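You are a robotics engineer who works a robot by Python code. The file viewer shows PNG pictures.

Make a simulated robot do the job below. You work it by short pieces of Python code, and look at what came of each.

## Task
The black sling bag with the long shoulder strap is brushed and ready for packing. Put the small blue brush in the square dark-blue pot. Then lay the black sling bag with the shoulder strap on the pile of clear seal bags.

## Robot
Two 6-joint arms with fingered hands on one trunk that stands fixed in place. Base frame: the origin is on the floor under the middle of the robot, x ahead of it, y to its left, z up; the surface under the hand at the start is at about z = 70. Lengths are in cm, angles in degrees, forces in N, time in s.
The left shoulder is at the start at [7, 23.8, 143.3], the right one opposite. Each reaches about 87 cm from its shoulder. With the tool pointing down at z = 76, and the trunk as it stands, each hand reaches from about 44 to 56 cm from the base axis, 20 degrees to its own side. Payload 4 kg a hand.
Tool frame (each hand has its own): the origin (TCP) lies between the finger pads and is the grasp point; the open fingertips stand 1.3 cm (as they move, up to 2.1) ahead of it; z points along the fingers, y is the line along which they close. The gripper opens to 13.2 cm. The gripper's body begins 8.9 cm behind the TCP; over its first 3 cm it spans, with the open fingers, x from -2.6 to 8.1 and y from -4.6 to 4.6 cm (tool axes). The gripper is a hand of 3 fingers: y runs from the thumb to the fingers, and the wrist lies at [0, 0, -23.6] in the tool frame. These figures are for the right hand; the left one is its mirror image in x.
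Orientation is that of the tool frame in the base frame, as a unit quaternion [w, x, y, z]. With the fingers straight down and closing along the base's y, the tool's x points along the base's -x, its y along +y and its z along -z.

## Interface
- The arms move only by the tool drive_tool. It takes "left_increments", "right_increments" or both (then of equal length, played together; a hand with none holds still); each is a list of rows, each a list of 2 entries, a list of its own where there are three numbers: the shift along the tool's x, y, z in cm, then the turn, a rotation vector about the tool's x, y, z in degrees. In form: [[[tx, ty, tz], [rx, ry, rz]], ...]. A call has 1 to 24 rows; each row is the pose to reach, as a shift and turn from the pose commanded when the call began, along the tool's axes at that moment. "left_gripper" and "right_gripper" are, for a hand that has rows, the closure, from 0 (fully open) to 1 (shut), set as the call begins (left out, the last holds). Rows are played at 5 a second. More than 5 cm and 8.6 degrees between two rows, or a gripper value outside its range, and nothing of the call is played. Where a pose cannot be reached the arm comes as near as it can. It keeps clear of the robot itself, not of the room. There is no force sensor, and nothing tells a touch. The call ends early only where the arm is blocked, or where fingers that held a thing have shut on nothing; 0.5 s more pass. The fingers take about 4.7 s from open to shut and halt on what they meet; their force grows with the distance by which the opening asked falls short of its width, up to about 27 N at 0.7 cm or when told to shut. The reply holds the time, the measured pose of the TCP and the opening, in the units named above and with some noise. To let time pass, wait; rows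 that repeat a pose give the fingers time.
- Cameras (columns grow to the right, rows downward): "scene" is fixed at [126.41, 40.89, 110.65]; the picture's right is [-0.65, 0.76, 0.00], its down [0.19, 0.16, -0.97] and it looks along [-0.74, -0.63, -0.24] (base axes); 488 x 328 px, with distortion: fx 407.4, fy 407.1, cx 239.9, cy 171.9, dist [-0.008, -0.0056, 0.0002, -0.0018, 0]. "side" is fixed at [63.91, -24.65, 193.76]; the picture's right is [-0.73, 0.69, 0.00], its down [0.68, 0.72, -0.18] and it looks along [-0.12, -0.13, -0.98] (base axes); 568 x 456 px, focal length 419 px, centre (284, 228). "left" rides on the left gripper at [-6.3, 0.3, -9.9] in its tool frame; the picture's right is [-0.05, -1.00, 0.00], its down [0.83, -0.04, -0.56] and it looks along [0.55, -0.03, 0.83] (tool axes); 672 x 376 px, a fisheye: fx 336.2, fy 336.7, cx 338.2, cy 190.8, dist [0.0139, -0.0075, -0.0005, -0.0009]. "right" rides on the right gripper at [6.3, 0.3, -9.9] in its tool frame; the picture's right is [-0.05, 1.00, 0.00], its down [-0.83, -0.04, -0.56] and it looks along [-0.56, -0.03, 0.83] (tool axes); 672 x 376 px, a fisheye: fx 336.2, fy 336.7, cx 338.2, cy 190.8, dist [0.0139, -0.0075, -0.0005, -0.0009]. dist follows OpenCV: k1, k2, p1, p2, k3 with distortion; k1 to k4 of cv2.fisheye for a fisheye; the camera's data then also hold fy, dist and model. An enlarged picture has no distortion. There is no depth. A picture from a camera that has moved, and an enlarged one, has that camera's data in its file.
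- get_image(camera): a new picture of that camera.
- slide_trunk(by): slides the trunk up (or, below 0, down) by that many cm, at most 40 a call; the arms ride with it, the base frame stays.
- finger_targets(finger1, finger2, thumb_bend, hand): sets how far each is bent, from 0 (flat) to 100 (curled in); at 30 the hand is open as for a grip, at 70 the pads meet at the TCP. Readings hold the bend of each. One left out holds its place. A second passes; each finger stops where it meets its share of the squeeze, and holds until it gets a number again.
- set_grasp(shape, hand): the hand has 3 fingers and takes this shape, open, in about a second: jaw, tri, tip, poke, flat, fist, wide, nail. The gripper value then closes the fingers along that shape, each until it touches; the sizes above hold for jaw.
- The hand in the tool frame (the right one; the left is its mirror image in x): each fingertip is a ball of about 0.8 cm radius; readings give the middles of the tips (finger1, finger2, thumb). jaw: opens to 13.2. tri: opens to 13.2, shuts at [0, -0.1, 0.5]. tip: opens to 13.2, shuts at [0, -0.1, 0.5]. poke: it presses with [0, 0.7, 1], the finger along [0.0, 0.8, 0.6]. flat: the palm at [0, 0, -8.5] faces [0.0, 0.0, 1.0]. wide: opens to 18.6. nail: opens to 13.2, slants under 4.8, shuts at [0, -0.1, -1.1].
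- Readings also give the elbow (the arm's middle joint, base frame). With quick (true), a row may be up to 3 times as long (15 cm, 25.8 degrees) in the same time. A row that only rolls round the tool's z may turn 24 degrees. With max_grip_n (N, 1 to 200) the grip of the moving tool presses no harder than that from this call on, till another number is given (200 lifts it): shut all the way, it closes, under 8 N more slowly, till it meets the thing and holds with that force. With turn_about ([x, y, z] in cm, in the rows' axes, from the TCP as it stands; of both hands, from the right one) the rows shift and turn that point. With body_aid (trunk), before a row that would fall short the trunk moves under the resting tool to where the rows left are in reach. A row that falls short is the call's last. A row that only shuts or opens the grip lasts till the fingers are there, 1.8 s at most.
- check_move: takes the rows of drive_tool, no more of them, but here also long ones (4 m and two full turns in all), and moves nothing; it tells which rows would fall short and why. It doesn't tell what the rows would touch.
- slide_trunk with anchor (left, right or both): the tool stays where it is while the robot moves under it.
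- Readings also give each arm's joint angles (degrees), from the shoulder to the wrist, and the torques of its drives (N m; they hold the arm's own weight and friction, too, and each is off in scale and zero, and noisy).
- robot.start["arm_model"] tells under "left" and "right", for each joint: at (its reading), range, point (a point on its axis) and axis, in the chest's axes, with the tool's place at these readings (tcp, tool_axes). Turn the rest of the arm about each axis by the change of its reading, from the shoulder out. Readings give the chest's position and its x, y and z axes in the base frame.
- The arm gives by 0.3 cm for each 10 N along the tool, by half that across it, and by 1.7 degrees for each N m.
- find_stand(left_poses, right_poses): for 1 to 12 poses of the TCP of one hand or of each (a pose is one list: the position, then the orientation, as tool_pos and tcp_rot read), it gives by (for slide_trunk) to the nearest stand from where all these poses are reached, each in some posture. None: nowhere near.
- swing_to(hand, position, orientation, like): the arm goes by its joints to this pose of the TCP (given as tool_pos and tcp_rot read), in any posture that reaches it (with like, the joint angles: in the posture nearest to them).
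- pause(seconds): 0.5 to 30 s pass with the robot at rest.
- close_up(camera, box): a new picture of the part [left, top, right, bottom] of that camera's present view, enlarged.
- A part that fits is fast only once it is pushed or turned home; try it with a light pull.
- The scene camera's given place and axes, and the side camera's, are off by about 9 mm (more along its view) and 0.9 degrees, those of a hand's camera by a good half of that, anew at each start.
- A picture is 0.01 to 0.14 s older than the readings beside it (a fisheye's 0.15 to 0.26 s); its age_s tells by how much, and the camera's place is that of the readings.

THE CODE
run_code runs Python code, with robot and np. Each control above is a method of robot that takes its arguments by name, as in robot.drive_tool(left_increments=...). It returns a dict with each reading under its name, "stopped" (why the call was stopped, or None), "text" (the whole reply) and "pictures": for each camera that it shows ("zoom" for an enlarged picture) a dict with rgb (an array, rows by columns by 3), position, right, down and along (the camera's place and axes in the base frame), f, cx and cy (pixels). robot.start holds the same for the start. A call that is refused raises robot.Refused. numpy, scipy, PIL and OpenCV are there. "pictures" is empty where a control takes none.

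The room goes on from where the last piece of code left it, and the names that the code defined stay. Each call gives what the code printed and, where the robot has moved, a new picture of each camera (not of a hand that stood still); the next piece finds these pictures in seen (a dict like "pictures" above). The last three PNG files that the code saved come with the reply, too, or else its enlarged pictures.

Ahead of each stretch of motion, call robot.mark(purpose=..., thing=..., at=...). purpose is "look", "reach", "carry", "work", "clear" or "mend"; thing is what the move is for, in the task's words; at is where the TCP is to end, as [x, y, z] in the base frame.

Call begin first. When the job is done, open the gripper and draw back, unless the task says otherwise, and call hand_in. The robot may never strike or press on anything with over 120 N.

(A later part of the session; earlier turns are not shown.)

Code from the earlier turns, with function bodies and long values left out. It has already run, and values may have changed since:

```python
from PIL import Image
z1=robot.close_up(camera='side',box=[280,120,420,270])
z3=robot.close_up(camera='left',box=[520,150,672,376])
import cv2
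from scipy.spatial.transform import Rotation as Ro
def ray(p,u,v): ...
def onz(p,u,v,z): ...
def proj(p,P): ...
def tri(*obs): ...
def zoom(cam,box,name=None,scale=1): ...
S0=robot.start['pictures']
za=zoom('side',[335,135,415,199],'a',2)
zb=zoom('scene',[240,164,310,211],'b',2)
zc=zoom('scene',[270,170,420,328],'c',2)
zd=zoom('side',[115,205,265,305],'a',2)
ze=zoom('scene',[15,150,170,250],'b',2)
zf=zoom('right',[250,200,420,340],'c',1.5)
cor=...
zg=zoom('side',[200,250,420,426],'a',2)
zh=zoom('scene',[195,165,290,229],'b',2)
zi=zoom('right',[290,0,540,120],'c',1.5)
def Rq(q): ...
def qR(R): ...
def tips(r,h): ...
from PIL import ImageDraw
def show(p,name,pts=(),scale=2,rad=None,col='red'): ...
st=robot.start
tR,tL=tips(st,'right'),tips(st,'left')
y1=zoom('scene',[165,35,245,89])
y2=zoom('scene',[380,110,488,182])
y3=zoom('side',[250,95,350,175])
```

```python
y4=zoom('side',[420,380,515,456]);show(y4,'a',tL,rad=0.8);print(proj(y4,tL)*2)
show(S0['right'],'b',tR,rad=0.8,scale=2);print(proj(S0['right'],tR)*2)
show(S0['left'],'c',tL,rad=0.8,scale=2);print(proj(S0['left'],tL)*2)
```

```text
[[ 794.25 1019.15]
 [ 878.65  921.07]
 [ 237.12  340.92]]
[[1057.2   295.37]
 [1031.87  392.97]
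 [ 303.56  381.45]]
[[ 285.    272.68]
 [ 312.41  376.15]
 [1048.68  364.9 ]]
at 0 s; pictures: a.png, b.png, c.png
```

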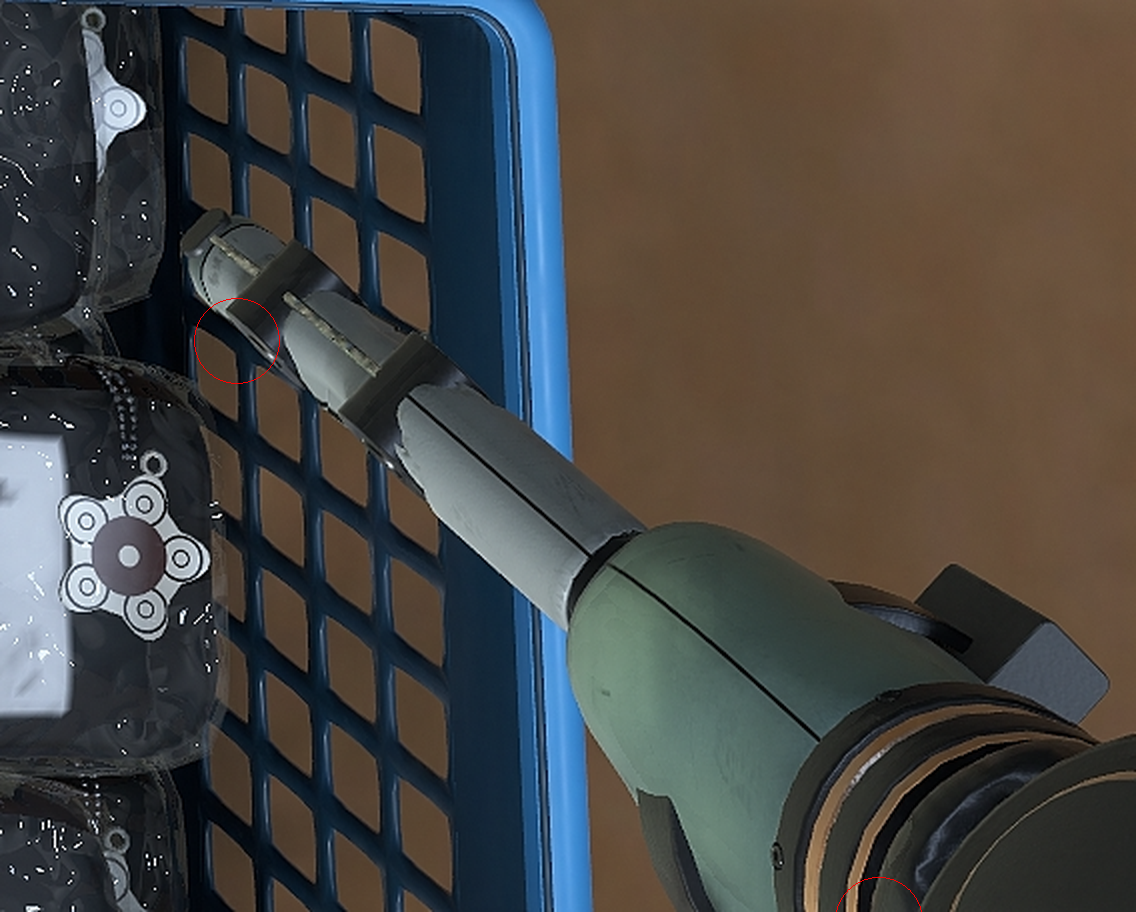

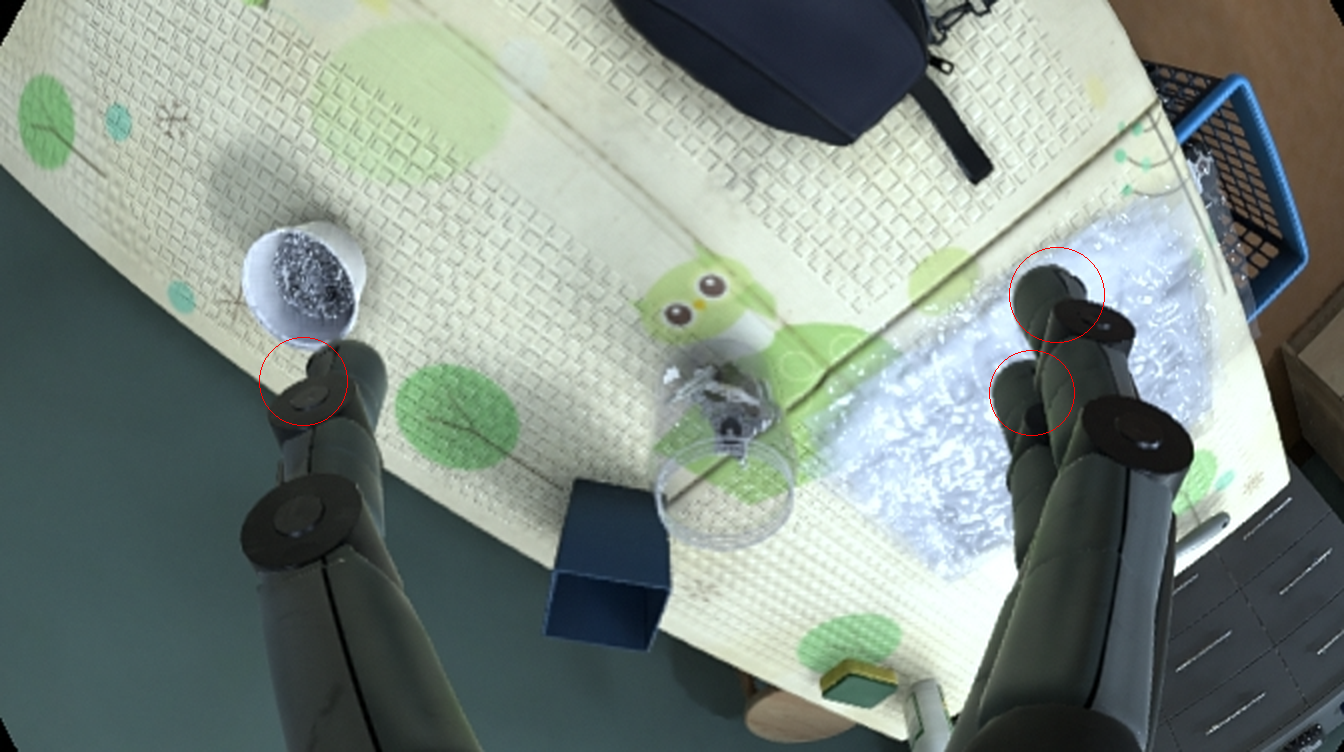

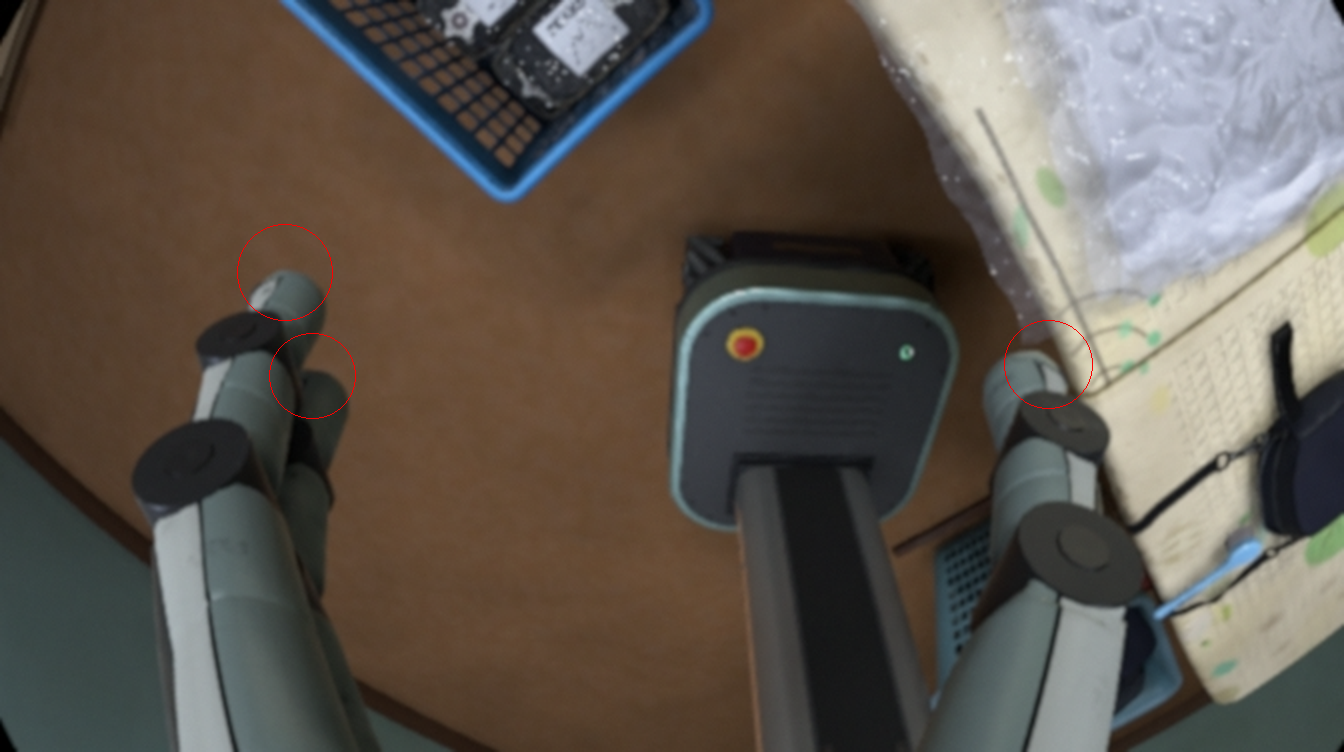

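```python
from scipy.optimize import least_squares
cams=['scene','side','right','left']
def corr(p,c):
    q=dict(p);M=np.stack([p['right'],p['down'],p['along']],1)
    M2=M@Ro.from_rotvec(np.radians(c[3:])).as_matrix()
    q['position']=np.array(p['position'])+M@c[:3]
    q['right'],q['down'],q['along']=M2[:,0],M2[:,1],M2[:,2]
    return q
z3p=z3['pictures']['zoom']
PTS=[] # (name, obs, kind, known)
def O(cam,p,u,v,s=1): return (cam,p,u/s,v/s)
for k,(a,b,c) in cor.items():
    PTS.append((k,[O('side',zd,*a,2),O('scene',ze,*b,2),O('right',zf,*c,1.5)],'table' if k=='Bbottom' else 'free',None))
PTS+= [('snow',[O('side',zd,308,866,2),O('right',zf,600,621,1.5)],'table',None),
('gcorner',[O('side',zd,659,722,2),O('scene',ze,486,578,2),O('right',zf,728,378,1.5)],'table',None),
('eyeR',[O('side',zd,1061,232,2),O('scene',ze,943,391,2),O('right',zi,230,860,1.5)],'table',None),
('eyeL',[O('side',zd,968,223,2),O('right',zi,176,908,1.5)],'table',None),
('dot1',[O('side',zg,862,177,2),O('scene',zc,272,246,2),O('right',S0['right'],1120,156,2),O('left',S0['left'],1154,339,2)],'table',None),
('dot2',[O('side',zg,843,232,2),O('right',S0['right'],1127,190,2),O('left',S0['left'],1155,299,2)],'table',None),
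('stem',[O('side',zg,934,585,2),O('scene',zc,444,423,2),O('left',S0['left'],979,110,2)],'table',None),
('btip',[O('side',za,858,302,2),O('scene',zb,768,285,2),O('left',z3p,315,181)],'free',None),
('bhead',[O('side',za,350,522,2),O('scene',zb,340,255,2),O('left',z3p,386,154)],'free',None),
('gspot',[O('side',za,243,638,2),O('scene',zb,275,397,2),O('right',zi,506,22,1.5)],'table',None),
('dring',[O('side',z1['pictures']['zoom'],306,306),O('scene',zh,775,403,2),O('right',zi,752,280,1.5),O('left',z3p,357,98)],'free',None),
('ycirc',[O('side',zg,519,123,2),O('right',zi,626,843,1.5)],'table',None),
('estop',[O('side',S0['side'],437.5,280),O('left',S0['left'],745,346,2)],'free',None),
('btn',[O('side',z1['pictures']['zoom'],420,356.5),O('left',S0['left'],907,352,2)],'free',None),
]
def vis(r,h):
    t=np.array(r[h+'_fingertips']).copy(); t[:,1]-=np.sign(t[:,1])*0.25
    return np.array(r[h+'_tool_pos'])+Rq(r[h+'_tcp_rot']).apply(t)
vR,vL=vis(st,'right'),vis(st,'left')
PTS+=[('R1',[O('scene',y1,672,450,2),O('side',y3,797,718,2),O('right',S0['right'],1049,301,2)],'known',vR[0]),
('R2',[O('scene',y1,603,451,2),O('side',y3,708,798,2),O('right',S0['right'],1026,395,2)],'known',vR[1]),
('R3',[O('scene',y1,212,440,2),O('side',y3,210,216,2),O('right',S0['right'],348,377,2)],'known',vR[2]),
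('L3',[O('scene',y2,146,438,2),O('side',y4,236,262,2),O('left',S0['left'],1022,388,2)],'known',vL[2]),
('L1',[O('left',S0['left'],289,305,2)],'known',vL[0]),
]
def BA(PTS,verbose=True):
    X0=[]
    for n,obs,kind,K in PTS:
        X0.append(K if K is not None else tri(*[(p,u,v) for c,p,u,v in obs])[0])
    pre=[]
    for n,obs,kind,K in PTS:
        l=[]
        for c,p,u,v in obs:
            M=np.stack([p['right'],p['down'],p['along']],1);o,d=ray(p,u,v)
            l.append((cams.index(c),o,M,M.T@d))
        pre.append(l)
    def res(x,det=False):
        C=x[:24].reshape(4,6);zt=x[24];X=x[25:].reshape(-1,3);r=[];dd=[]
        Rs=[Ro.from_rotvec(np.radians(c[3:])).as_matrix() for c in C]
        for i in range(4):
            s=1 if i<2 else 0.55
            r+=list(C[i]/(s*np.array([.5,.5,.8,.55,.55,.55])))
        r.append((zt-70)/1.0)
        for (n,obs,kind,K),l,P in zip(PTS,pre,X):
            e=[]
            for ci,o,M,dc in l:
                o2=o+M@C[ci,:3];d=M@Rs[ci]@dc;v=P-o2;er=v-d*(v@d)
                r+=list(er/(0.05+0.0012*np.linalg.norm(v)));e.append(round(float(np.linalg.norm(er)),2))
            if kind=='table': r.append((P[2]-zt)/0.15)
            if kind=='known': r+=list((P-K)/0.2)
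            dd.append((n,P,e))
        return dd if det else np.array(r)
    s=least_squares(res,np.r_[np.zeros(24),70.5,np.ravel(X0)])
    if verbose:
        for d in res(s.x,True): print(d)
    print(s.x[:24].reshape(4,6),s.x[24],s.cost)
    return {c:s.x[:24].reshape(4,6)[i] for i,c in enumerate(cams)},s.x[24],{d[0]:d[1] for d in res(s.x,True)}
CC,ZT,PP=BA(PTS)
```

```text
('A(top in side)', array([ 74.93, -60.49,  82.47]), [0.09, 0.11, 0.04])
('B(right)', array([ 77.6 , -50.83,  82.45]), [0.05, 0.08, 0.05])
('C(bottom)', array([ 87.24, -53.55,  82.5 ]), [0.11, 0.05, 0.05])
('D(left)', array([ 84.53, -63.31,  82.47]), [0.06, 0.04, 0.04])
('Bbottom', array([ 77.99, -51.38,  70.11]), [0.04, 0.1, 0.04])
('snow', array([ 93.46, -48.08,  70.04]), [0.06, 0.05])
('gcorner', array([ 80.06, -42.97,  70.07]), [0.05, 0.06, 0.03])
('eyeR', array([ 55.62, -46.36,  70.01]), [0.05, 0.06, 0.03])
('eyeL', array([ 58.15, -49.21,  70.05]), [0.06, 0.03])
('dot1', array([ 43.7 , -11.03,  70.04]), [0.05, 0.07, 0.1, 0.08])
('dot2', array([46.73, -9.62, 70.06]), [0.06, 0.05, 0.03])
('stem', array([56.64,  7.33, 70.02]), [0.11, 0.09, 0.04])
('btip', array([  9.69, -32.45,  70.12]), [0.09, 0.15, 0.1])
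('bhead', array([ 22. , -36.3,  72.7]), [0.03, 0.17, 0.08])
('gspot', array([ 24.65, -36.28,  70.03]), [0.09, 0.07, 0.03])
('dring', array([ 32.48, -26.2 ,  70.32]), [0.07, 0.07, 0.01, 0.02])
('ycirc', array([ 55.7 , -26.6 ,  70.03]), [0.05, 0.03])
('estop', array([15.09, 12.01, 25.89]), [0.08, 0.03])
('btn', array([ 15.08, -11.71,  25.19]), [0.16, 0.07])
('R1', array([ 38.07, -40.83, 108.08]), [0.07, 0.08, 0.02])
('R2', array([ 40.39, -40.83, 108.09]), [0.09, 0.06, 0.02])
('R3', array([ 39.19, -55.58, 108.09]), [0.04, 0.13, 0.02])
('L3', array([54.47, 16.35, 94.22]), [0.09, 0.16, 0.01])
('L1', array([55.66, 31.17, 94.25]), [0.02])
[[ 0.26  0.51  1.45 -0.47  0.01 -0.35]
 [ 0.34 -0.01 -0.29 -0.67 -0.27  0.1 ]
 [-0.48  0.06 -0.93  0.32  0.19 -0.13]
 [ 0.19 -0.44 -0.5   0.05  0.13  0.07]] 70.04549218986227 19.608052326930597
at 0 s; pictures: none, as the robot has not moved
```

```python
def C(cam,p): return corr(p,CC[cam])
def T(*obs): return tri(*[(C(c,p),u,v) for c,p,u,v in obs])
def Z(cam,p,u,v,s,z): return onz(C(cam,p),u/s,v/s,z)
def topview(p,z,x0,x1,y0,y1,s=8,name=None,grid=10,gamma=1):
    # picture: up = +x, left = +y
    xs=np.arange(x1,x0,-1/s);ys=np.arange(y1,y0,-1/s)
    X,Y=np.meshgrid(xs,ys,indexing='ij')
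    uv=proj(p,np.stack([X.ravel(),Y.ravel(),np.full(X.size,z)],1)).reshape(*X.shape,2).astype(np.float32)-0.5
    im=cv2.remap(p['rgb'],uv[...,0],uv[...,1],cv2.INTER_CUBIC)
    im=(255*(im/255.)**gamma).astype(np.uint8)
    im=Image.fromarray(im);d=ImageDraw.Draw(im)
    for x in np.arange(np.ceil(x0/grid)*grid,x1,grid):
        d.line([0,(x1-x)*s,im.width,(x1-x)*s],fill=(255,0,0));d.text((2,(x1-x)*s),'x%d'%x,fill='yellow')
    for y in np.arange(np.ceil(y0/grid)*grid,y1,grid):
        d.line([(y1-y)*s,0,(y1-y)*s,im.height],fill=(255,0,0));d.text(((y1-y)*s+2,2),'y%d'%y,fill='yellow')
    if name: im.save(name+'.png')
    return im
zs=zoom('side',[120,120,420,420])
topview(C('side',zs),70,0,100,-75,25,10,'a')
z1p=z1['pictures']['zoom']
topview(C('side',z1p),73,0,55,-62,-8,18,'b',5,0.55)
print('bag corner near',T(O('side',z1p,160,296),O('scene',zh,267,293,2),O('right',zi,472,600,1.5)))
print('bag corner far',T(O('side',y3,574,688,2),O('scene',zh,160,120,2),O('right',zi,72,296,1.5)))
print('bag corner near2',T(O('side',z1p,237,291),O('scene',zh,530,291,2),O('right',zi,618,455,1.5)))
print('loop',T(O('side',z1p,219,413),O('scene',zh,513,505,2),O('right',zi,718,652,1.5)))
print('jar top',T(O('side',zd,829,351,2),O('scene',ze,740,108,2),O('right',zf,663,366,1.5)))
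for uv in [(160,215),(885,290),(820,790),(125,675)]: print('pile',Z('side',zg,*uv,2,71.5))
for uv in [(375,0),(388,200),(386,456)]: print('edge',Z('side',S0['side'],*uv,1,70))
for uv in [(153,0),(109,456)]: print('faredge',Z('side',S0['side'],*uv,1,70))
zp=zoom('scene',[85,195,335,328],'c',2)
```

```text
bag corner near (array([ 42.8 , -36.51,  73.88]), [0.07, 0.02, 0.05])
bag corner far (array([ 31.67, -51.71,  73.98]), [0.17, 0.11, 0.11])
bag corner near2 (array([ 37.41, -31.57,  73.85]), [0.35, 0.26, 0.36])
loop (array([ 46.17, -24.69,  71.31]), [0.13, 0.09, 0.12])
jar top (array([ 65.34, -46.24,  84.84]), [0.04, 0.12, 0.09])
pile [ 73.99 -36.7   71.5 ]
pile [47.48 -5.89 71.5 ]
pile [68.8  10.24 71.5 ]
pile [ 91.95 -19.76  71.5 ]
edge [-24.22 -74.46  70.  ]
edge [ 21.15 -24.36  70.  ]
edge [73.28 25.6  70.  ]
faredge [  28.78 -125.08   70.  ]
faredge [128.74 -26.76  70.  ]
at 0 s; pictures: a.png, b.png, c.png
```

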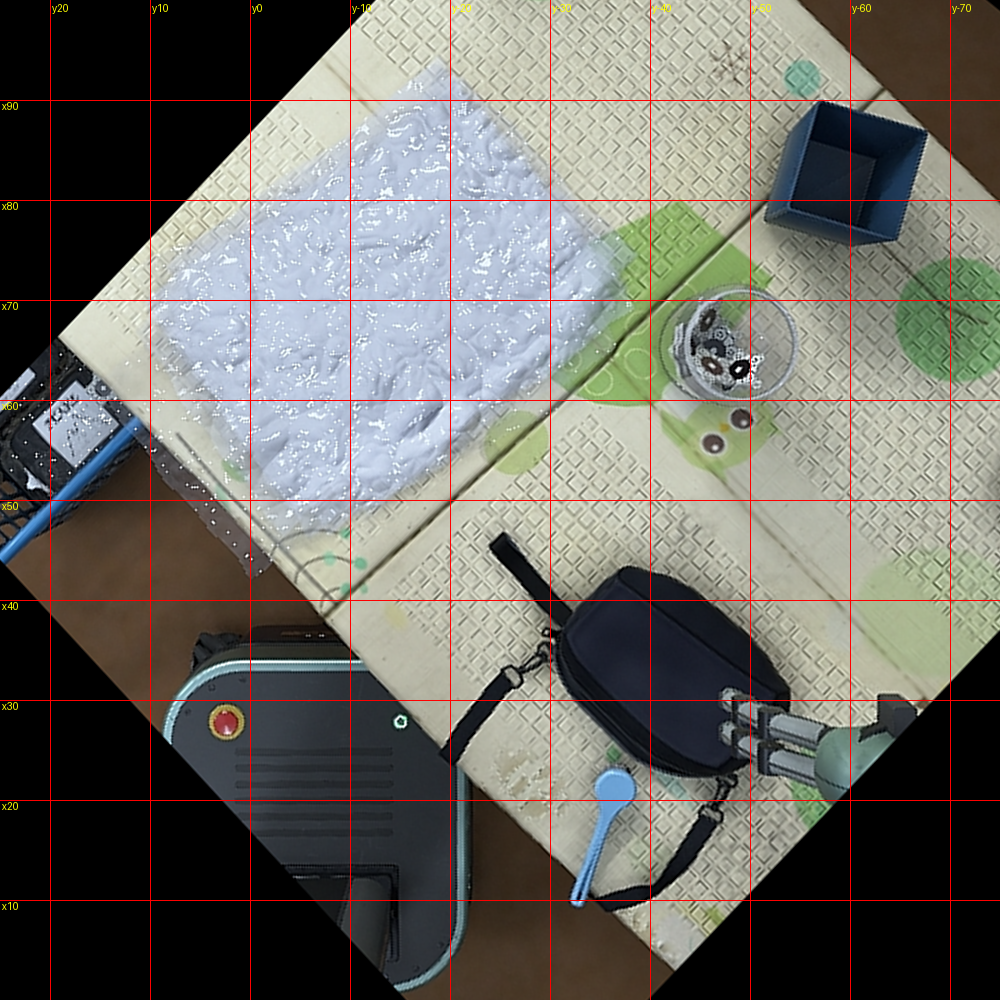

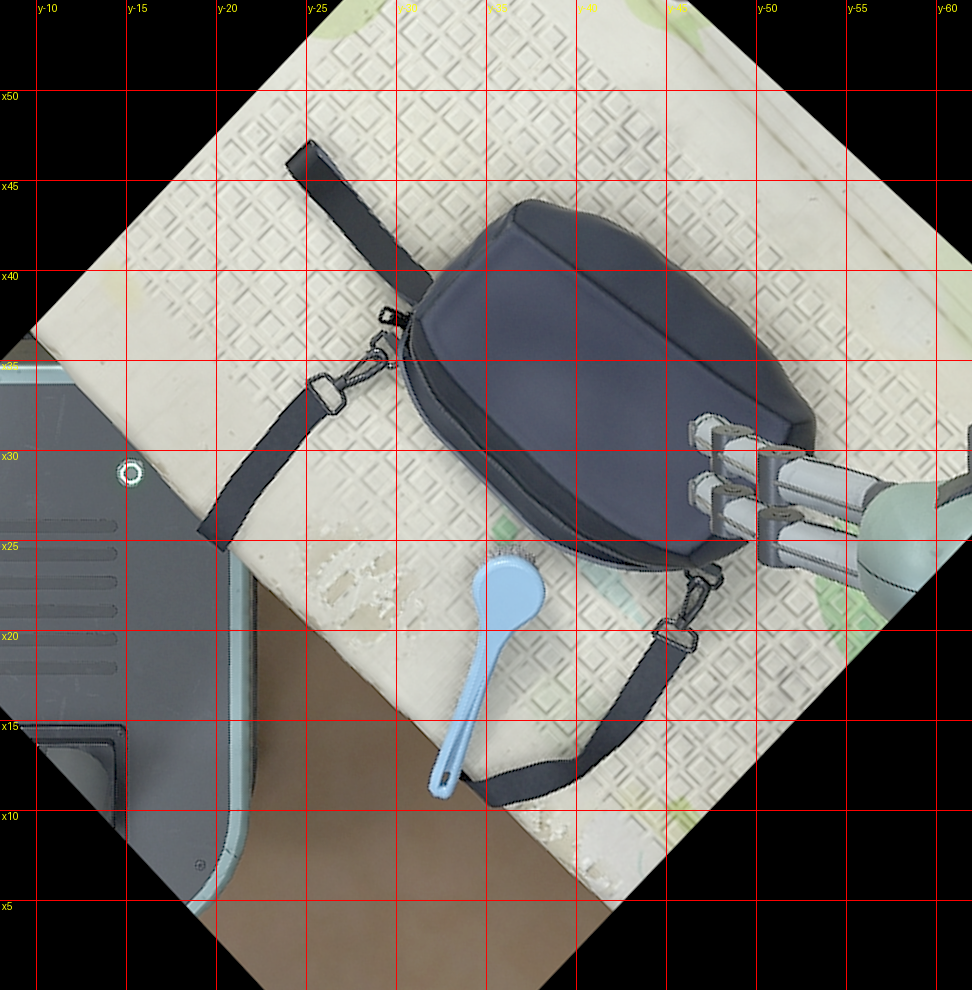

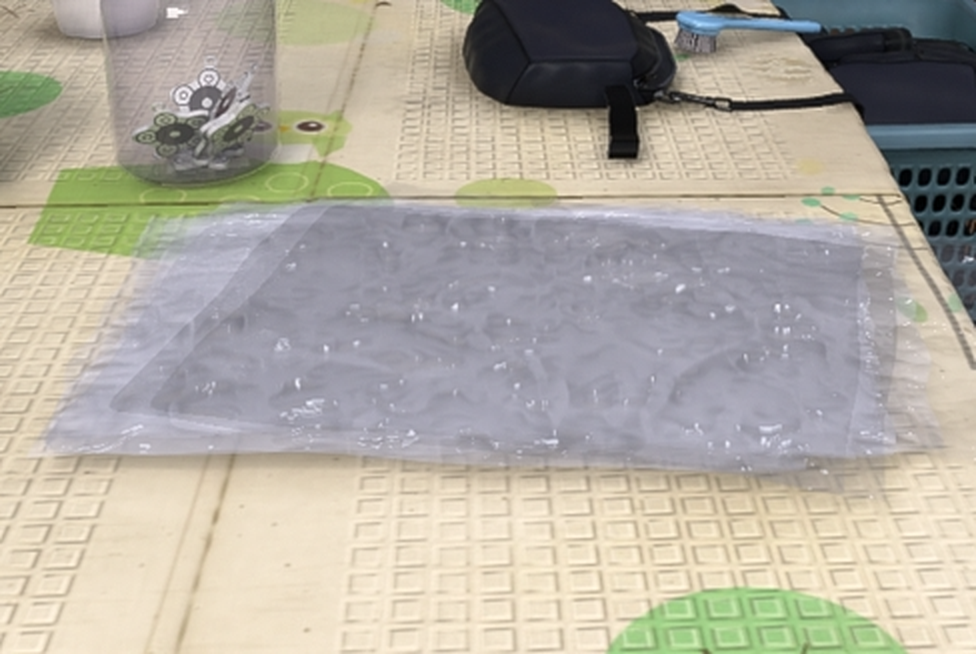

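```python
AM=robot.start['arm_model']
CH0=np.array(st['chest position']);CA=np.array(st['chest axes']).T
def fk(q,h='right',dz=0,full=False):
    m=AM[h];R=np.eye(3);t=np.zeros(3);pts=[]
    for i in range(7):
        a=np.array(m['axis'][i]);p=np.array(m['point'][i]);pts.append(R@p+t)
        if i==2: continue
        Ri=Ro.from_rotvec(a/np.linalg.norm(a)*np.radians(q[i]-m['at'][i])).as_matrix()
        t=R@(p-Ri@p)+t;R=R@Ri
    P=R@np.array(m['tcp'])+t;Rt=R@np.array(m['tool_axes']).T
    o=CH0+[0,0,dz]
    if full: return CA@P+o,Ro.from_matrix(CA@Rt),[CA@p+o for p in pts]
    return CA@P+o,Ro.from_matrix(CA@Rt)
idx=[0,1,3,4,5,6]
def ik(P,R,q0,h='right',dz=0):
    rg=np.array(AM[h]['range'])[idx]
    def f(x):
        q=np.zeros(7);q[idx]=x;p,r=fk(q,h,dz)
        return np.r_[p-P,(r*R.inv()).as_rotvec()*30]
    s=least_squares(f,np.clip(np.array(q0,float)[idx],rg[:,0]+.1,rg[:,1]-.1),bounds=(rg[:,0],rg[:,1]),max_nfev=60)
    q=np.zeros(7);q[idx]=s.x
    return q,float(np.linalg.norm(s.fun))
def Rxz(x,z):
    z=np.array(z,float);z/=np.linalg.norm(z);x=np.array(x,float);x-=z*(x@z);x/=np.linalg.norm(x)
    return Ro.from_matrix(np.stack([x,np.cross(z,x),z],1))
def dirv(head,pitch):
    a,b=np.radians([head,pitch]);return np.array([np.cos(a)*np.cos(b),np.sin(a)*np.cos(b),-np.sin(b)])
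q0=st['right_joint angles'];print(fk(q0)[0],st['right_tool_pos'])
Rg=Rxz(-dirv(-17,0),dirv(-17,78));Pg=np.array([15,-34,71.7])
for dz in (0,-10,-20,-30,-35):
    q,e=ik(Pg,Rg,q0,dz=dz);print('grasp',dz,q,round(e,2),fk(q,dz=dz,full=True)[2][3])
POT=np.mean([PP[k] for k in list(cor)[:4]],0);print(POT)
rng=np.random.default_rng(0)
for th in (20,25,30):
  for dz in (-30,-35,-40):
    R=Rxz([0,0,1],dirv(-16,th));P=POT+dirv(-16,0)*1+[0,0,1]
    sols=[]
    for s in ([70,30,0,30,0,0,-90],[70,30,0,30,90,-20,0],[70,30,0,30,0,0,90],[70,30,0,30,-90,20,90]):
        q,e=ik(P,R,s,dz=dz)
        if not any(np.abs(q-x).max()<2 for x in sols): sols.append(q);print(th,dz,q,round(e,2))
print(robot.find_stand(right_poses=[list(POT+dirv(-16,0)+[0,0,1])+qR(Rxz([0,0,1],dirv(-16,25)))]))
print('crate corner',T(O('side',S0['side'],464,378),O('left',S0['left'],507,195,2),O('right',S0['right'],1240,80,2)))
```

```text
[ 38.93 -48.03 108.65] [39.21, -48.22, 108.63]
grasp 0 [-41.34  14.39   0.    89.45   8.75 -36.77 -68.89] 0.0 [-11.26 -31.75 118.04]
grasp -10 [-53.8   23.63   0.   114.07   8.56 -48.54 -57.53] 0.0 [-14.93 -36.63 113.57]
grasp -20 [-66.    45.7    0.   134.56   7.78 -56.35 -33.01] 0.25 [-12.23 -46.72 111.49]
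grasp -30 [-66.    66.51   0.   144.    12.8  -65.3  -13.82] 5.67 [ -3.44 -53.17 105.4 ]
grasp -35 [-66.    84.5    0.   144.    18.43 -61.81   0.9 ] 10.07 [  5.42 -55.68 104.35]
[ 81.07 -57.05  82.47]
20 -30 [  62.04   25.44    0.     10.74 -109.58   10.81 -151.33] 0.2
20 -30 [ 62.03  25.44   0.    10.74  70.46 -10.82  28.62] 0.2
20 -35 [  53.77   27.27    0.     34.1  -148.23   21.88 -107.1 ] 0.0
20 -35 [ 53.76  27.28   0.    34.11  31.78 -21.89  72.89] 0.0
20 -40 [  53.81   28.62    0.     42.73 -154.09   30.    -99.69] 0.0
20 -40 [ 53.8   28.63   0.    42.74  25.93 -30.    80.3 ] 0.0
25 -30 [  64.04   25.59    0.     10.74 -133.37   15.27 -128.64] 0.31
25 -30 [ 64.04  25.6    0.    10.74  46.66 -15.27  51.33] 0.31
25 -35 [  57.23   27.19    0.     31.58 -152.04   27.56 -105.07] 0.0
25 -35 [ 57.23  27.19   0.    31.59  27.98 -27.57  74.92] 0.0
25 -40 [  57.55   28.35    0.     39.81 -156.02   35.67  -99.74] 0.0
25 -40 [ 57.54  28.36   0.    39.82  23.99 -35.68  80.25] 0.0
30 -30 [  65.97   25.67    0.     10.74 -145.86   20.78 -117.23] 0.65
30 -30 [ 65.97  25.67   0.    10.74  34.16 -20.79  62.75] 0.65
30 -35 [  75.71   26.18    0.      2.   -147.81   21.78 -119.6 ] 0.35
30 -35 [ 62.51  26.86   0.    25.74  25.32 -31.75  74.64] 0.0
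30 -40 [  62.48   27.86    0.     34.61 -158.     40.21 -100.65] 0.0
30 -40 [ 62.48  27.87   0.    34.63  22.01 -40.22  79.34] 0.0
{'stopped': None, 'text': 'by: None', 'by': None, 'pictures': {}}
crate corner (array([36.72, 42.18, 31.19]), [0.74, 0.27, 0.48])
at 0 s; pictures: scene, side
```

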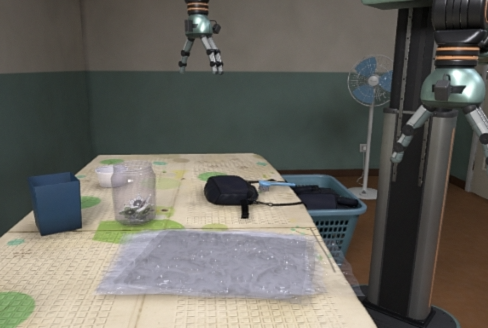

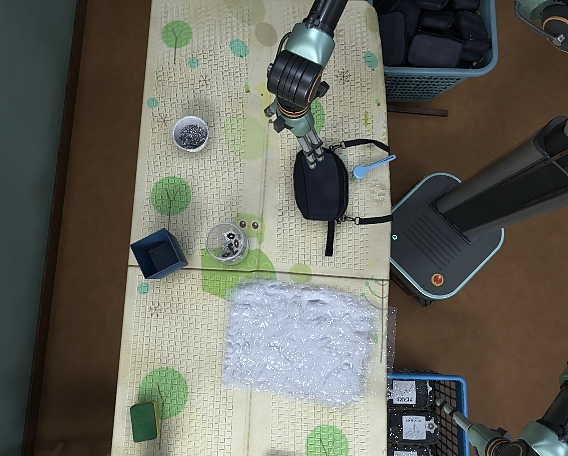

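```python
for hd in (-24,):
  for th in (10,20,30):
    for off,zz in ((1,1),(0,2),(-2,3),(-5,5),(-10,5)):
        R=Rxz([0,0,1],dirv(hd,th));P=POT+dirv(hd,0)*off+[0,0,zz]
        r=robot.find_stand(right_poses=[[float(x) for x in P]+qR(R)])
        by=r['by']
        print(hd,th,off,zz,r['text'], None if by is None else ik(P,R,[57,28,0,40,24,-35,80],dz=float(np.ravel(by)[0])))
```

```text
-24 10 1 1 by: -50.0 (array([ 53.79,  27.39,   0.  ,  54.94,   2.77, -31.92, 103.41]), 1.274192064452464e-10)
-24 10 0 2 by: -50.0 (array([ 52.  ,  28.14,   0.  ,  59.85,   3.13, -35.23, 104.27]), 1.0703774697251221e-11)
-24 10 -2 3 by: -50.0 (array([ 48.24,  29.58,   0.  ,  68.14,   3.56, -40.16, 106.38]), 7.372560111412203e-14)
-24 10 -5 5 by: -50.0 (array([ 44.21,  31.98,   0.  ,  78.81,   4.56, -47.25, 108.99]), 1.5872843248767843e-13)
-24 10 -10 5 by: -40.0 (array([ 25.18,  34.06,   0.  ,  89.64,  -2.53, -41.89, 123.23]), 4.866302246926837e-14)
-24 20 1 1 by: -50.0 (array([ 60.28,  27.01,   0.  ,  50.88,   6.24, -43.65,  97.77]), 7.793758219516886e-14)
-24 20 0 2 by: -50.0 (array([ 58.51,  27.66,   0.  ,  55.91,   6.61, -47.05,  98.68]), 4.2683528432431957e-13)
-24 20 -2 3 by: -50.0 (array([ 54.74,  28.99,   0.  ,  64.51,   7.36, -52.19, 100.68]), 3.2734147967342554e-14)
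-24 20 -5 5 by: -40.0 (array([ 40.47,  30.41,   0.  ,  73.52,   6.49, -48.07, 108.03]), 4.9049209881188505e-12)
-24 20 -10 5 by: -40.0 (array([ 30.59,  34.46,   0.  ,  88.9 ,   6.96, -54.52, 114.96]), 6.932564966813939e-14)
-24 30 1 1 by: None None
-24 30 0 2 by: None None
-24 30 -2 3 by: -40.0 (array([ 53.05,  27.48,   0.  ,  55.7 ,   8.65, -51.63,  99.32]), 5.154811204483635e-14)
-24 30 -5 5 by: -40.0 (array([ 47.55,  29.69,   0.  ,  68.77,  10.04, -59.55, 102.5 ]), 5.182171305570026e-14)
-24 30 -10 5 by: -40.0 (array([ 37.59,  33.64,   0.  ,  85.15,  12.18, -66.49, 108.83]), 6.137456325773386e-14)
at 0 s; pictures: scene, side
```

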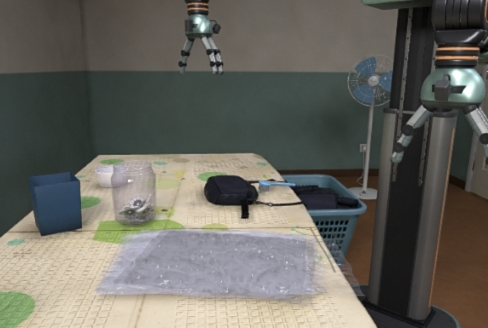

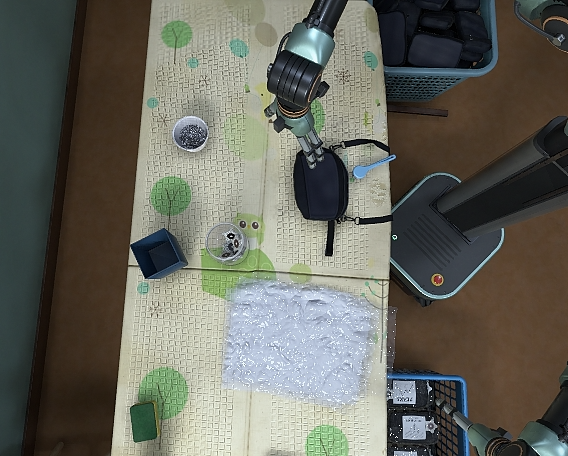

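```python
cmdP=np.array(st['right_tool_pos'],float);cmdR=Rq(st['right_tcp_rot'])
def rows_for(poses):
    return [[[float(x) for x in cmdR.inv().apply(P-cmdP)],[float(x) for x in np.degrees((cmdR.inv()*R).as_rotvec())]] for P,R in poses]
print(robot.check_move(right_increments=rows_for([(Pg+[0,0,10],Rg),(Pg,Rg)]))['text'])
for hd,th in ((-16,25),(-20,20),(-24,25)):
    R=Rxz([0,0,1],dirv(hd,th));P=POT+dirv(hd,0)*0.5+[0,0,1]
    print(robot.check_move(right_increments=rows_for([(P,R)]))['text'])
# brush side profile on its vertical plane
a=Z('side',za,350,522,2,72.7);b=Z('side',za,858,302,2,70.2)
bu=(a-b)*[1,1,0];bu/=np.linalg.norm(bu);bn=np.cross([0,0,1],bu);print(a,b,np.degrees(np.arctan2(bu[1],bu[0])))
def onplane(p,u,v,P0,n):
    o,d=ray(p,u,v);return o+d*((P0-o)@n)/(d@n)
for u,v in [(450,254),(450,294),(520,259),(520,297),(600,263),(600,301),(680,265),(680,305),(750,270),(750,308)]:
    print((u,v),onplane(C('scene',zb),u/2,v/2,a,bn))
```

```text
right hand would fall short: row 1, 2 (row 1: the arm can't take that pose from this posture; short by 38.4 cm and 20.0 degrees; another posture of the arm reaches the last pose; with body_aid the robot looks for a place from which the rows are in reach)
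right fingertips at the last pose, as now bent (base frame): [[16.0, -26.5, 70.9], [18.2, -27.2, 71.4], [12.7, -41.1, 71.3]]
right hand would fall short: row 1 (row 1: the arm is stretched; short by 14.8 cm and 49.0 degrees; the last pose is in reach with the trunk moved by -30.0 cm; with body_aid the robot looks for a place from which the rows are in reach)
right fingertips at the last pose, as now bent (base frame): [[80.2, -64.4, 84.5], [79.3, -64.1, 82.3], [83.8, -49.9, 83.4]]
right hand would fall short: row 1 (row 1: the arm is stretched; short by 15.6 cm and 51.0 degrees; the last pose is in reach with the trunk moved by -30.0 cm; with body_aid the robot looks for a place from which the rows are in reach)
right fingertips at the last pose, as now bent (base frame): [[79.6, -64.3, 84.6], [78.9, -64.1, 82.3], [84.2, -50.2, 83.5]]
right hand would fall short: row 1 (row 1: the arm is stretched; short by 15.8 cm and 50.0 degrees; the last pose is in reach with the trunk moved by -30.0 cm; with body_aid the robot looks for a place from which the rows are in reach)
right fingertips at the last pose, as now bent (base frame): [[79.2, -64.3, 84.5], [78.3, -63.8, 82.3], [84.7, -50.4, 83.4]]
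[ 21.98 -36.29  72.7 ] [  9.63 -32.45  70.2 ] -17.30324499048995
(450, 254) [ 18.97 -35.35  72.41]
(450, 294) [ 18.94 -35.35  71.41]
(520, 259) [ 16.95 -34.73  71.97]
(520, 297) [ 16.92 -34.72  71.01]
(600, 263) [ 14.6  -33.99  71.5 ]
(600, 301) [ 14.56 -33.98  70.53]
(680, 265) [ 12.2  -33.25  71.07]
(680, 305) [ 12.15 -33.23  70.04]
(750, 270) [ 10.06 -32.58  70.6 ]
(750, 308) [ 10.01 -32.56  69.61]
at 0 s; pictures: scene, side
```

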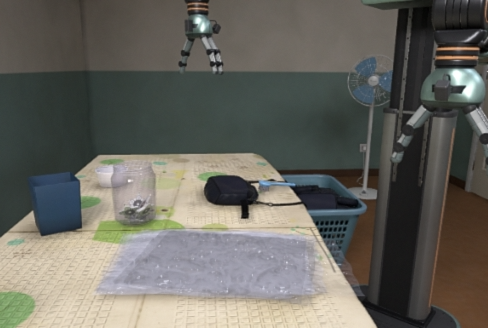

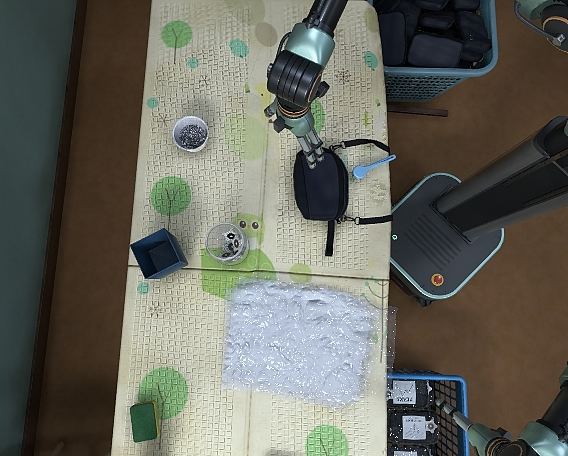

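```python
from scipy.spatial.transform import Slerp
from scipy.interpolate import PchipInterpolator, CubicSpline
DZ=0.0
def resample(dense,vmax=4.0,wmax=7.5,ramp=2.0,nmin=2):
    P=np.array([d[0] for d in dense]);Rs=Ro.concatenate([d[1] for d in dense])
    dl=np.linalg.norm(np.diff(P,axis=0),axis=1)/vmax
    da=np.degrees((Rs[:-1].inv()*Rs[1:]).magnitude())/wmax
    s=np.r_[0,np.cumsum(np.maximum(np.maximum(dl,da),1e-6))]
    n=nmin
    while True:
        k=np.arange(n)+0.5;v=np.minimum(1,np.minimum((k+0.5)/(ramp+0.5),(n-k+0.3)/(ramp+0.8)))
        if v.sum()>=s[-1]: break
        n+=1
    t=np.clip(np.cumsum(v)/v.sum()*s[-1],0,s[-1]);sl=Slerp(s,Rs)
    return [(np.array([np.interp(x,s,P[:,i]) for i in range(3)]),sl(x)) for x in t]
def line(P,R,n=30):
    sl=Slerp([0,1],Ro.concatenate([cmdR,R]))
    return [(cmdP+(np.array(P)-cmdP)*t,sl(t)) for t in np.linspace(0,1,n)]
def jpath(qa,qb,P,R,n=60):
    d=[fk(np.array(qa)+(np.array(qb)-qa)*t,dz=DZ) for t in np.linspace(0,1,n)]
    e0,e1=cmdP-d[0][0],P-d[-1][0];r0,r1=(cmdR*d[0][1].inv()).as_rotvec(),(R*d[-1][1].inv()).as_rotvec()
    return [(p+e0*(1-t)+e1*t,Ro.from_rotvec(r0*(1-t)+r1*t)*r) for (p,r),t in zip(d,np.linspace(0,1,n))]
def trace(poses,q,dz=None):
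    dz=DZ if dz is None else dz
    for P,R in poses:
        q,e=ik(P,R,q,dz=dz);print(P,'z',R.apply([0,0,1]),q[idx].round(0),round(e,2),'elb',fk(q,dz=dz,full=True)[2][3].round(0))
    return q
def rep(r):
    print('t',r['t'],'stopped',r['stopped'],'pos',r['right_tool_pos'],'rot',r['right_tcp_rot'],'w',r['right_gripper_width'],'bend',r['right_bend'],'tips',r['right_fingertips'],'q',r['right_joint angles'],'tq',r['right_joint torques'],'chest',r['chest position'],'left',r['left_tool_pos'])
def go(poses,**kw):
    global cmdP,cmdR,last,DZ
    r=robot.drive_tool(right_increments=rows_for(poses),**kw);last=r
    if r['stopped']: print(r['text']);cmdP,cmdR=np.array(r['right_tool_pos'],float),Rq(r['right_tcp_rot'])
    else: cmdP,cmdR=np.array(poses[-1][0]),poses[-1][1]
    DZ=r['chest position'][2]-CH0[2]
    rep(r);print('err',np.array(r['right_tool_pos'])-poses[-1][0],np.degrees((Rq(r['right_tcp_rot'])*poses[-1][1].inv()).as_rotvec()))
    return r
def chk(poses): print(len(poses),robot.check_move(right_increments=rows_for(poses))['text'])
def L(P): return [float(x) for x in P]
Rg=Rxz(-dirv(-17.3,0),dirv(-17.3,80))
Hc=np.array([16.0,-34.43,71.3]);Pg=Hc-Rg.apply([0,0,0.8])
Ppre=Pg+[0,0,7]
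qpre,e=ik(Ppre,Rg,[-45,20,0,100,9,-40,-60]);print(qpre,e)
pl=resample(jpath(q0,qpre,Ppre,Rg),3.5);trace(pl,q0);chk(pl)
```

```text
[-48.49  21.83   0.   107.8   11.29 -49.4  -61.73] 3.386692410799764e-14
[ 38.96 -48.08 107.26] z [ 0.01  0.   -1.  ] [-14.  80. 109.  76. -80. -71.] 0.0 elb [  9. -55. 137.]
[ 38.34 -47.73 104.57] z [ 0.02  0.01 -1.  ] [-17.  77. 109.  73. -76. -70.] 0.0 elb [  8. -55. 136.]
[ 37.34 -47.15 101.28] z [ 0.04  0.02 -1.  ] [-20.  73. 109.  68. -73. -69.] 0.0 elb [  7. -54. 134.]
[ 36.08 -46.43  98.1 ] z [ 0.06  0.02 -1.  ] [-23.  69. 109.  63. -70. -69.] 0.0 elb [  5. -54. 132.]
[ 34.58 -45.56  95.08] z [ 0.08  0.03 -1.  ] [-26.  64. 108.  58. -68. -68.] 0.0 elb [  4. -53. 129.]
[ 32.84 -44.56  92.22] z [ 0.1   0.03 -0.99] [-29.  59. 108.  52. -65. -67.] 0.0 elb [  2. -51. 128.]
[ 30.87 -43.44  89.57] z [ 0.12  0.02 -0.99] [-32.  54. 108.  46. -63. -66.] 0.0 elb [ -0. -50. 126.]
[ 28.71 -42.18  87.14] z [ 0.13  0.02 -0.99] [-35.  49. 108.  41. -61. -65.] 0.0 elb [ -2. -48. 124.]
[ 26.36 -40.81  84.96] z [ 0.14  0.01 -0.99] [-37.  44. 108.  35. -59. -65.] 0.0 elb [ -5. -46. 123.]
[ 23.85 -39.33  83.04] z [ 0.15 -0.   -0.99] [-40.  38. 108.  29. -56. -64.] 0.0 elb [ -7. -44. 122.]
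[ 21.21 -37.74  81.4 ] z [ 0.16 -0.02 -0.99] [-43.  33. 108.  23. -54. -63.] 0.0 elb [ -9. -41. 122.]
[ 18.47 -36.05  80.06] z [ 0.16 -0.03 -0.99] [-46.  27. 108.  17. -52. -62.] 0.0 elb [-11. -38. 121.]
[ 16.67 -34.91  79.36] z [ 0.17 -0.05 -0.99] [-48.  23. 108.  13. -50. -62.] 0.0 elb [-13. -37. 121.]
[ 15.87 -34.39  79.09] z [ 0.17 -0.05 -0.98] [-48.  22. 108.  11. -49. -62.] 0.0 elb [-13. -36. 121.]
14 every row is in reach
right fingertips at the last pose, as now bent (base frame): [[16.8, -26.9, 78.3], [19.1, -27.6, 78.8], [13.5, -41.5, 78.6]]
at 0 s; pictures: scene, side
```

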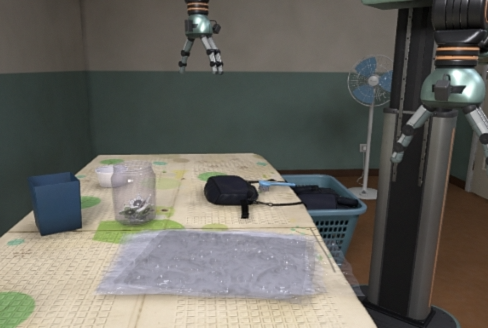

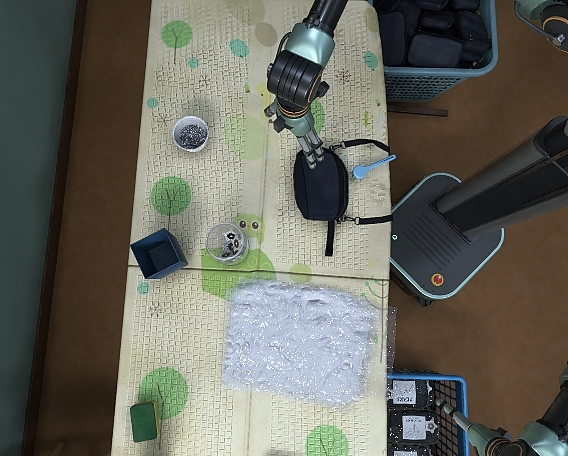

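```python
robot.mark(purpose='reach',thing='small blue brush',at=L(Pg))
r=go(pl,right_gripper=0.75)
h1=robot.get_image(camera='right')['pictures']['right']
hl=[Hc+dirv(-17.3,-11)*s for s in (-6,-3,0,3,6)]
show(C('right',h1),'a',hl+list(tips(r,'right')),2)
k1=zoom('scene',[235,130,325,200]);show(C('scene',k1),'b',hl+list(tips(r,'right')),2)
```

```text
t 3.6 stopped None pos [15.8, -34.27, 78.97] rot [0.084, 0.15, 0.985, -0.013] w 3.27 bend [60.0, 60.0, 60.0] tips [[1.24, 2.38, 0.55], [-1.15, 2.39, 0.5], [-0.03, -2.62, 0.43]] q [-48.7, 21.6, 0.0, 108.0, 11.1, -49.5, -61.8] tq [-3.74, 3.9, -0.17, 4.2, 0.02, 0.12, 0.02] chest [0.25, 0.03, 143.18] left [54.53, 23.88, 94.61]
err [-0.07  0.12 -0.12] [ 0.05  0.24 -0.02]
at 4 s; pictures: scene, right, side, a.png, b.png
```

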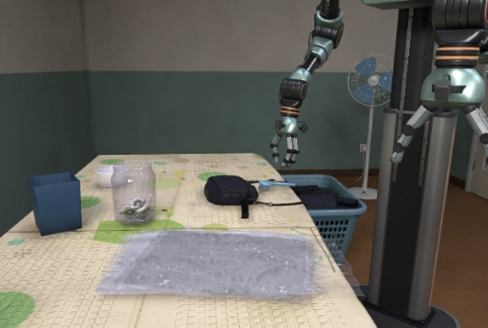

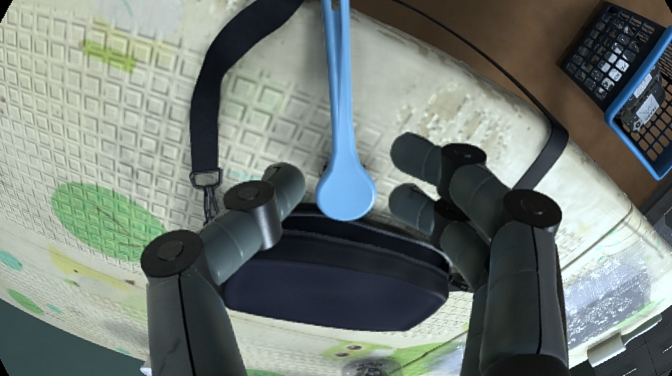

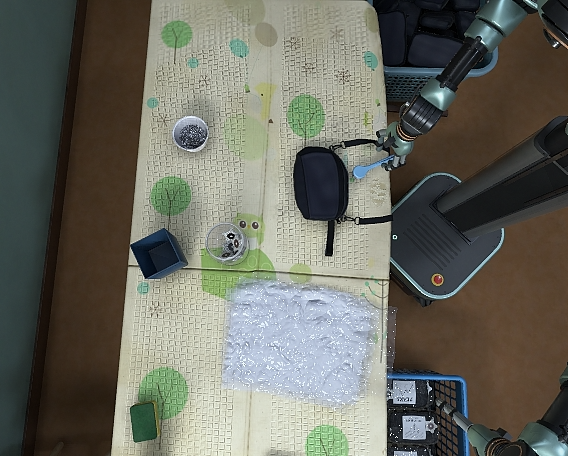

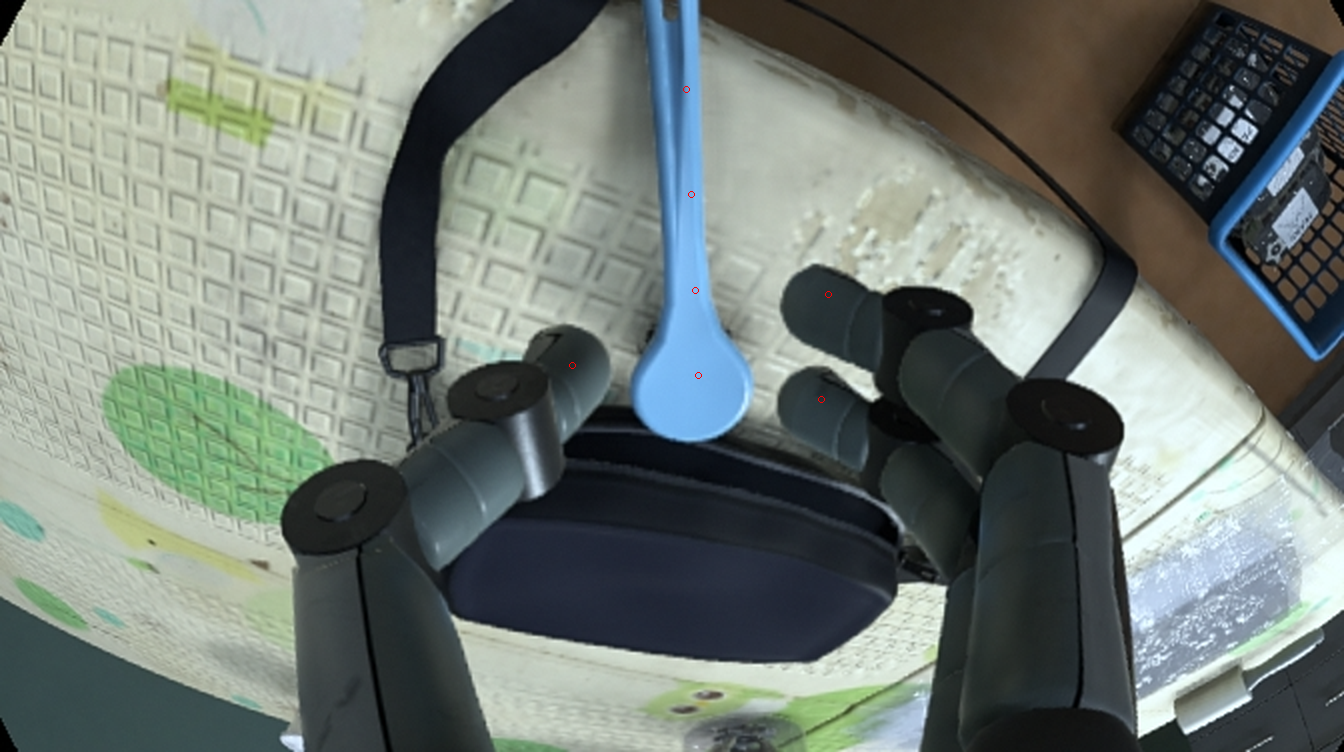

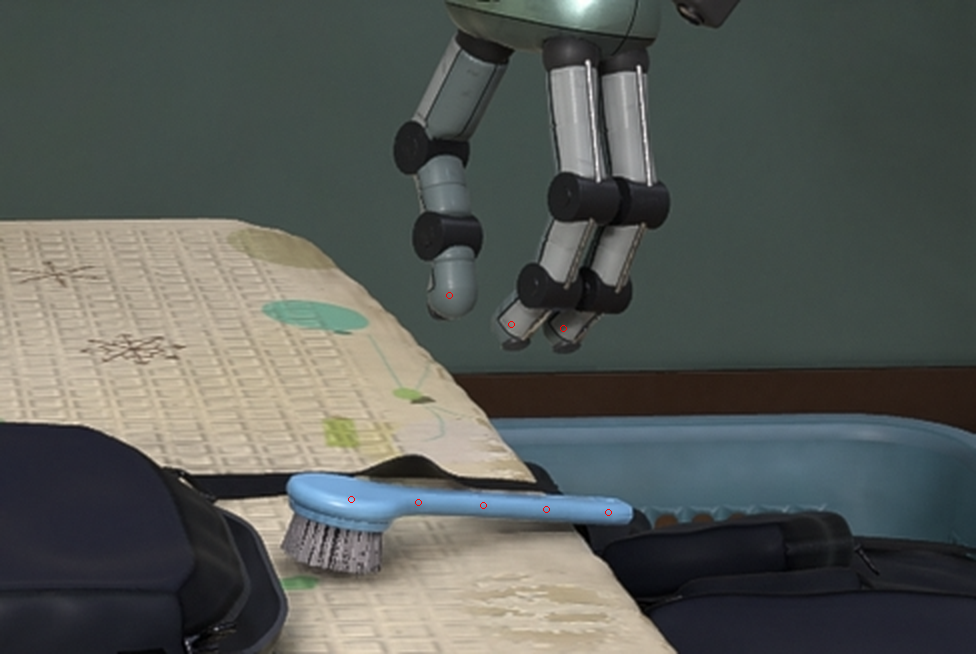

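```python
print(Z('right',h1,674,90,2,71.5),Z('right',h1,682,194,2,72.1),Z('right',h1,692,382,2,72.8))
print(T(O('side',za,350,522,2),O('right',h1,692,382,2)))
print('hole',T(O('side',za,797,323,2),O('right',h1,670,19,2)))
print('dring2',T(O('side',za,120,140,2),O('right',h1,411,356,2)))
h2=zoom('right',[280,0,600,180],'a',1.5)
h3=zoom('left',[520,220,620,330],'b',1.5)
zbag=zoom('side',[270,135,380,235]);topview(C('side',zbag),73,18,50,-58,-24,28,'c',5,0.55)
```

```text
[ 12.85 -33.79  71.5 ] [ 15.51 -34.54  72.1 ] [ 21.51 -36.36  72.8 ]
(array([ 21.86, -36.4 ,  72.41]), [0.08, 0.08])
hole (array([ 11.17, -33.13,  70.79]), [0.15, 0.15])
dring2 (array([ 18.7 , -46.1 ,  70.59]), [0.1, 0.1])
at 4 s; pictures: a.png, b.png, c.png
```

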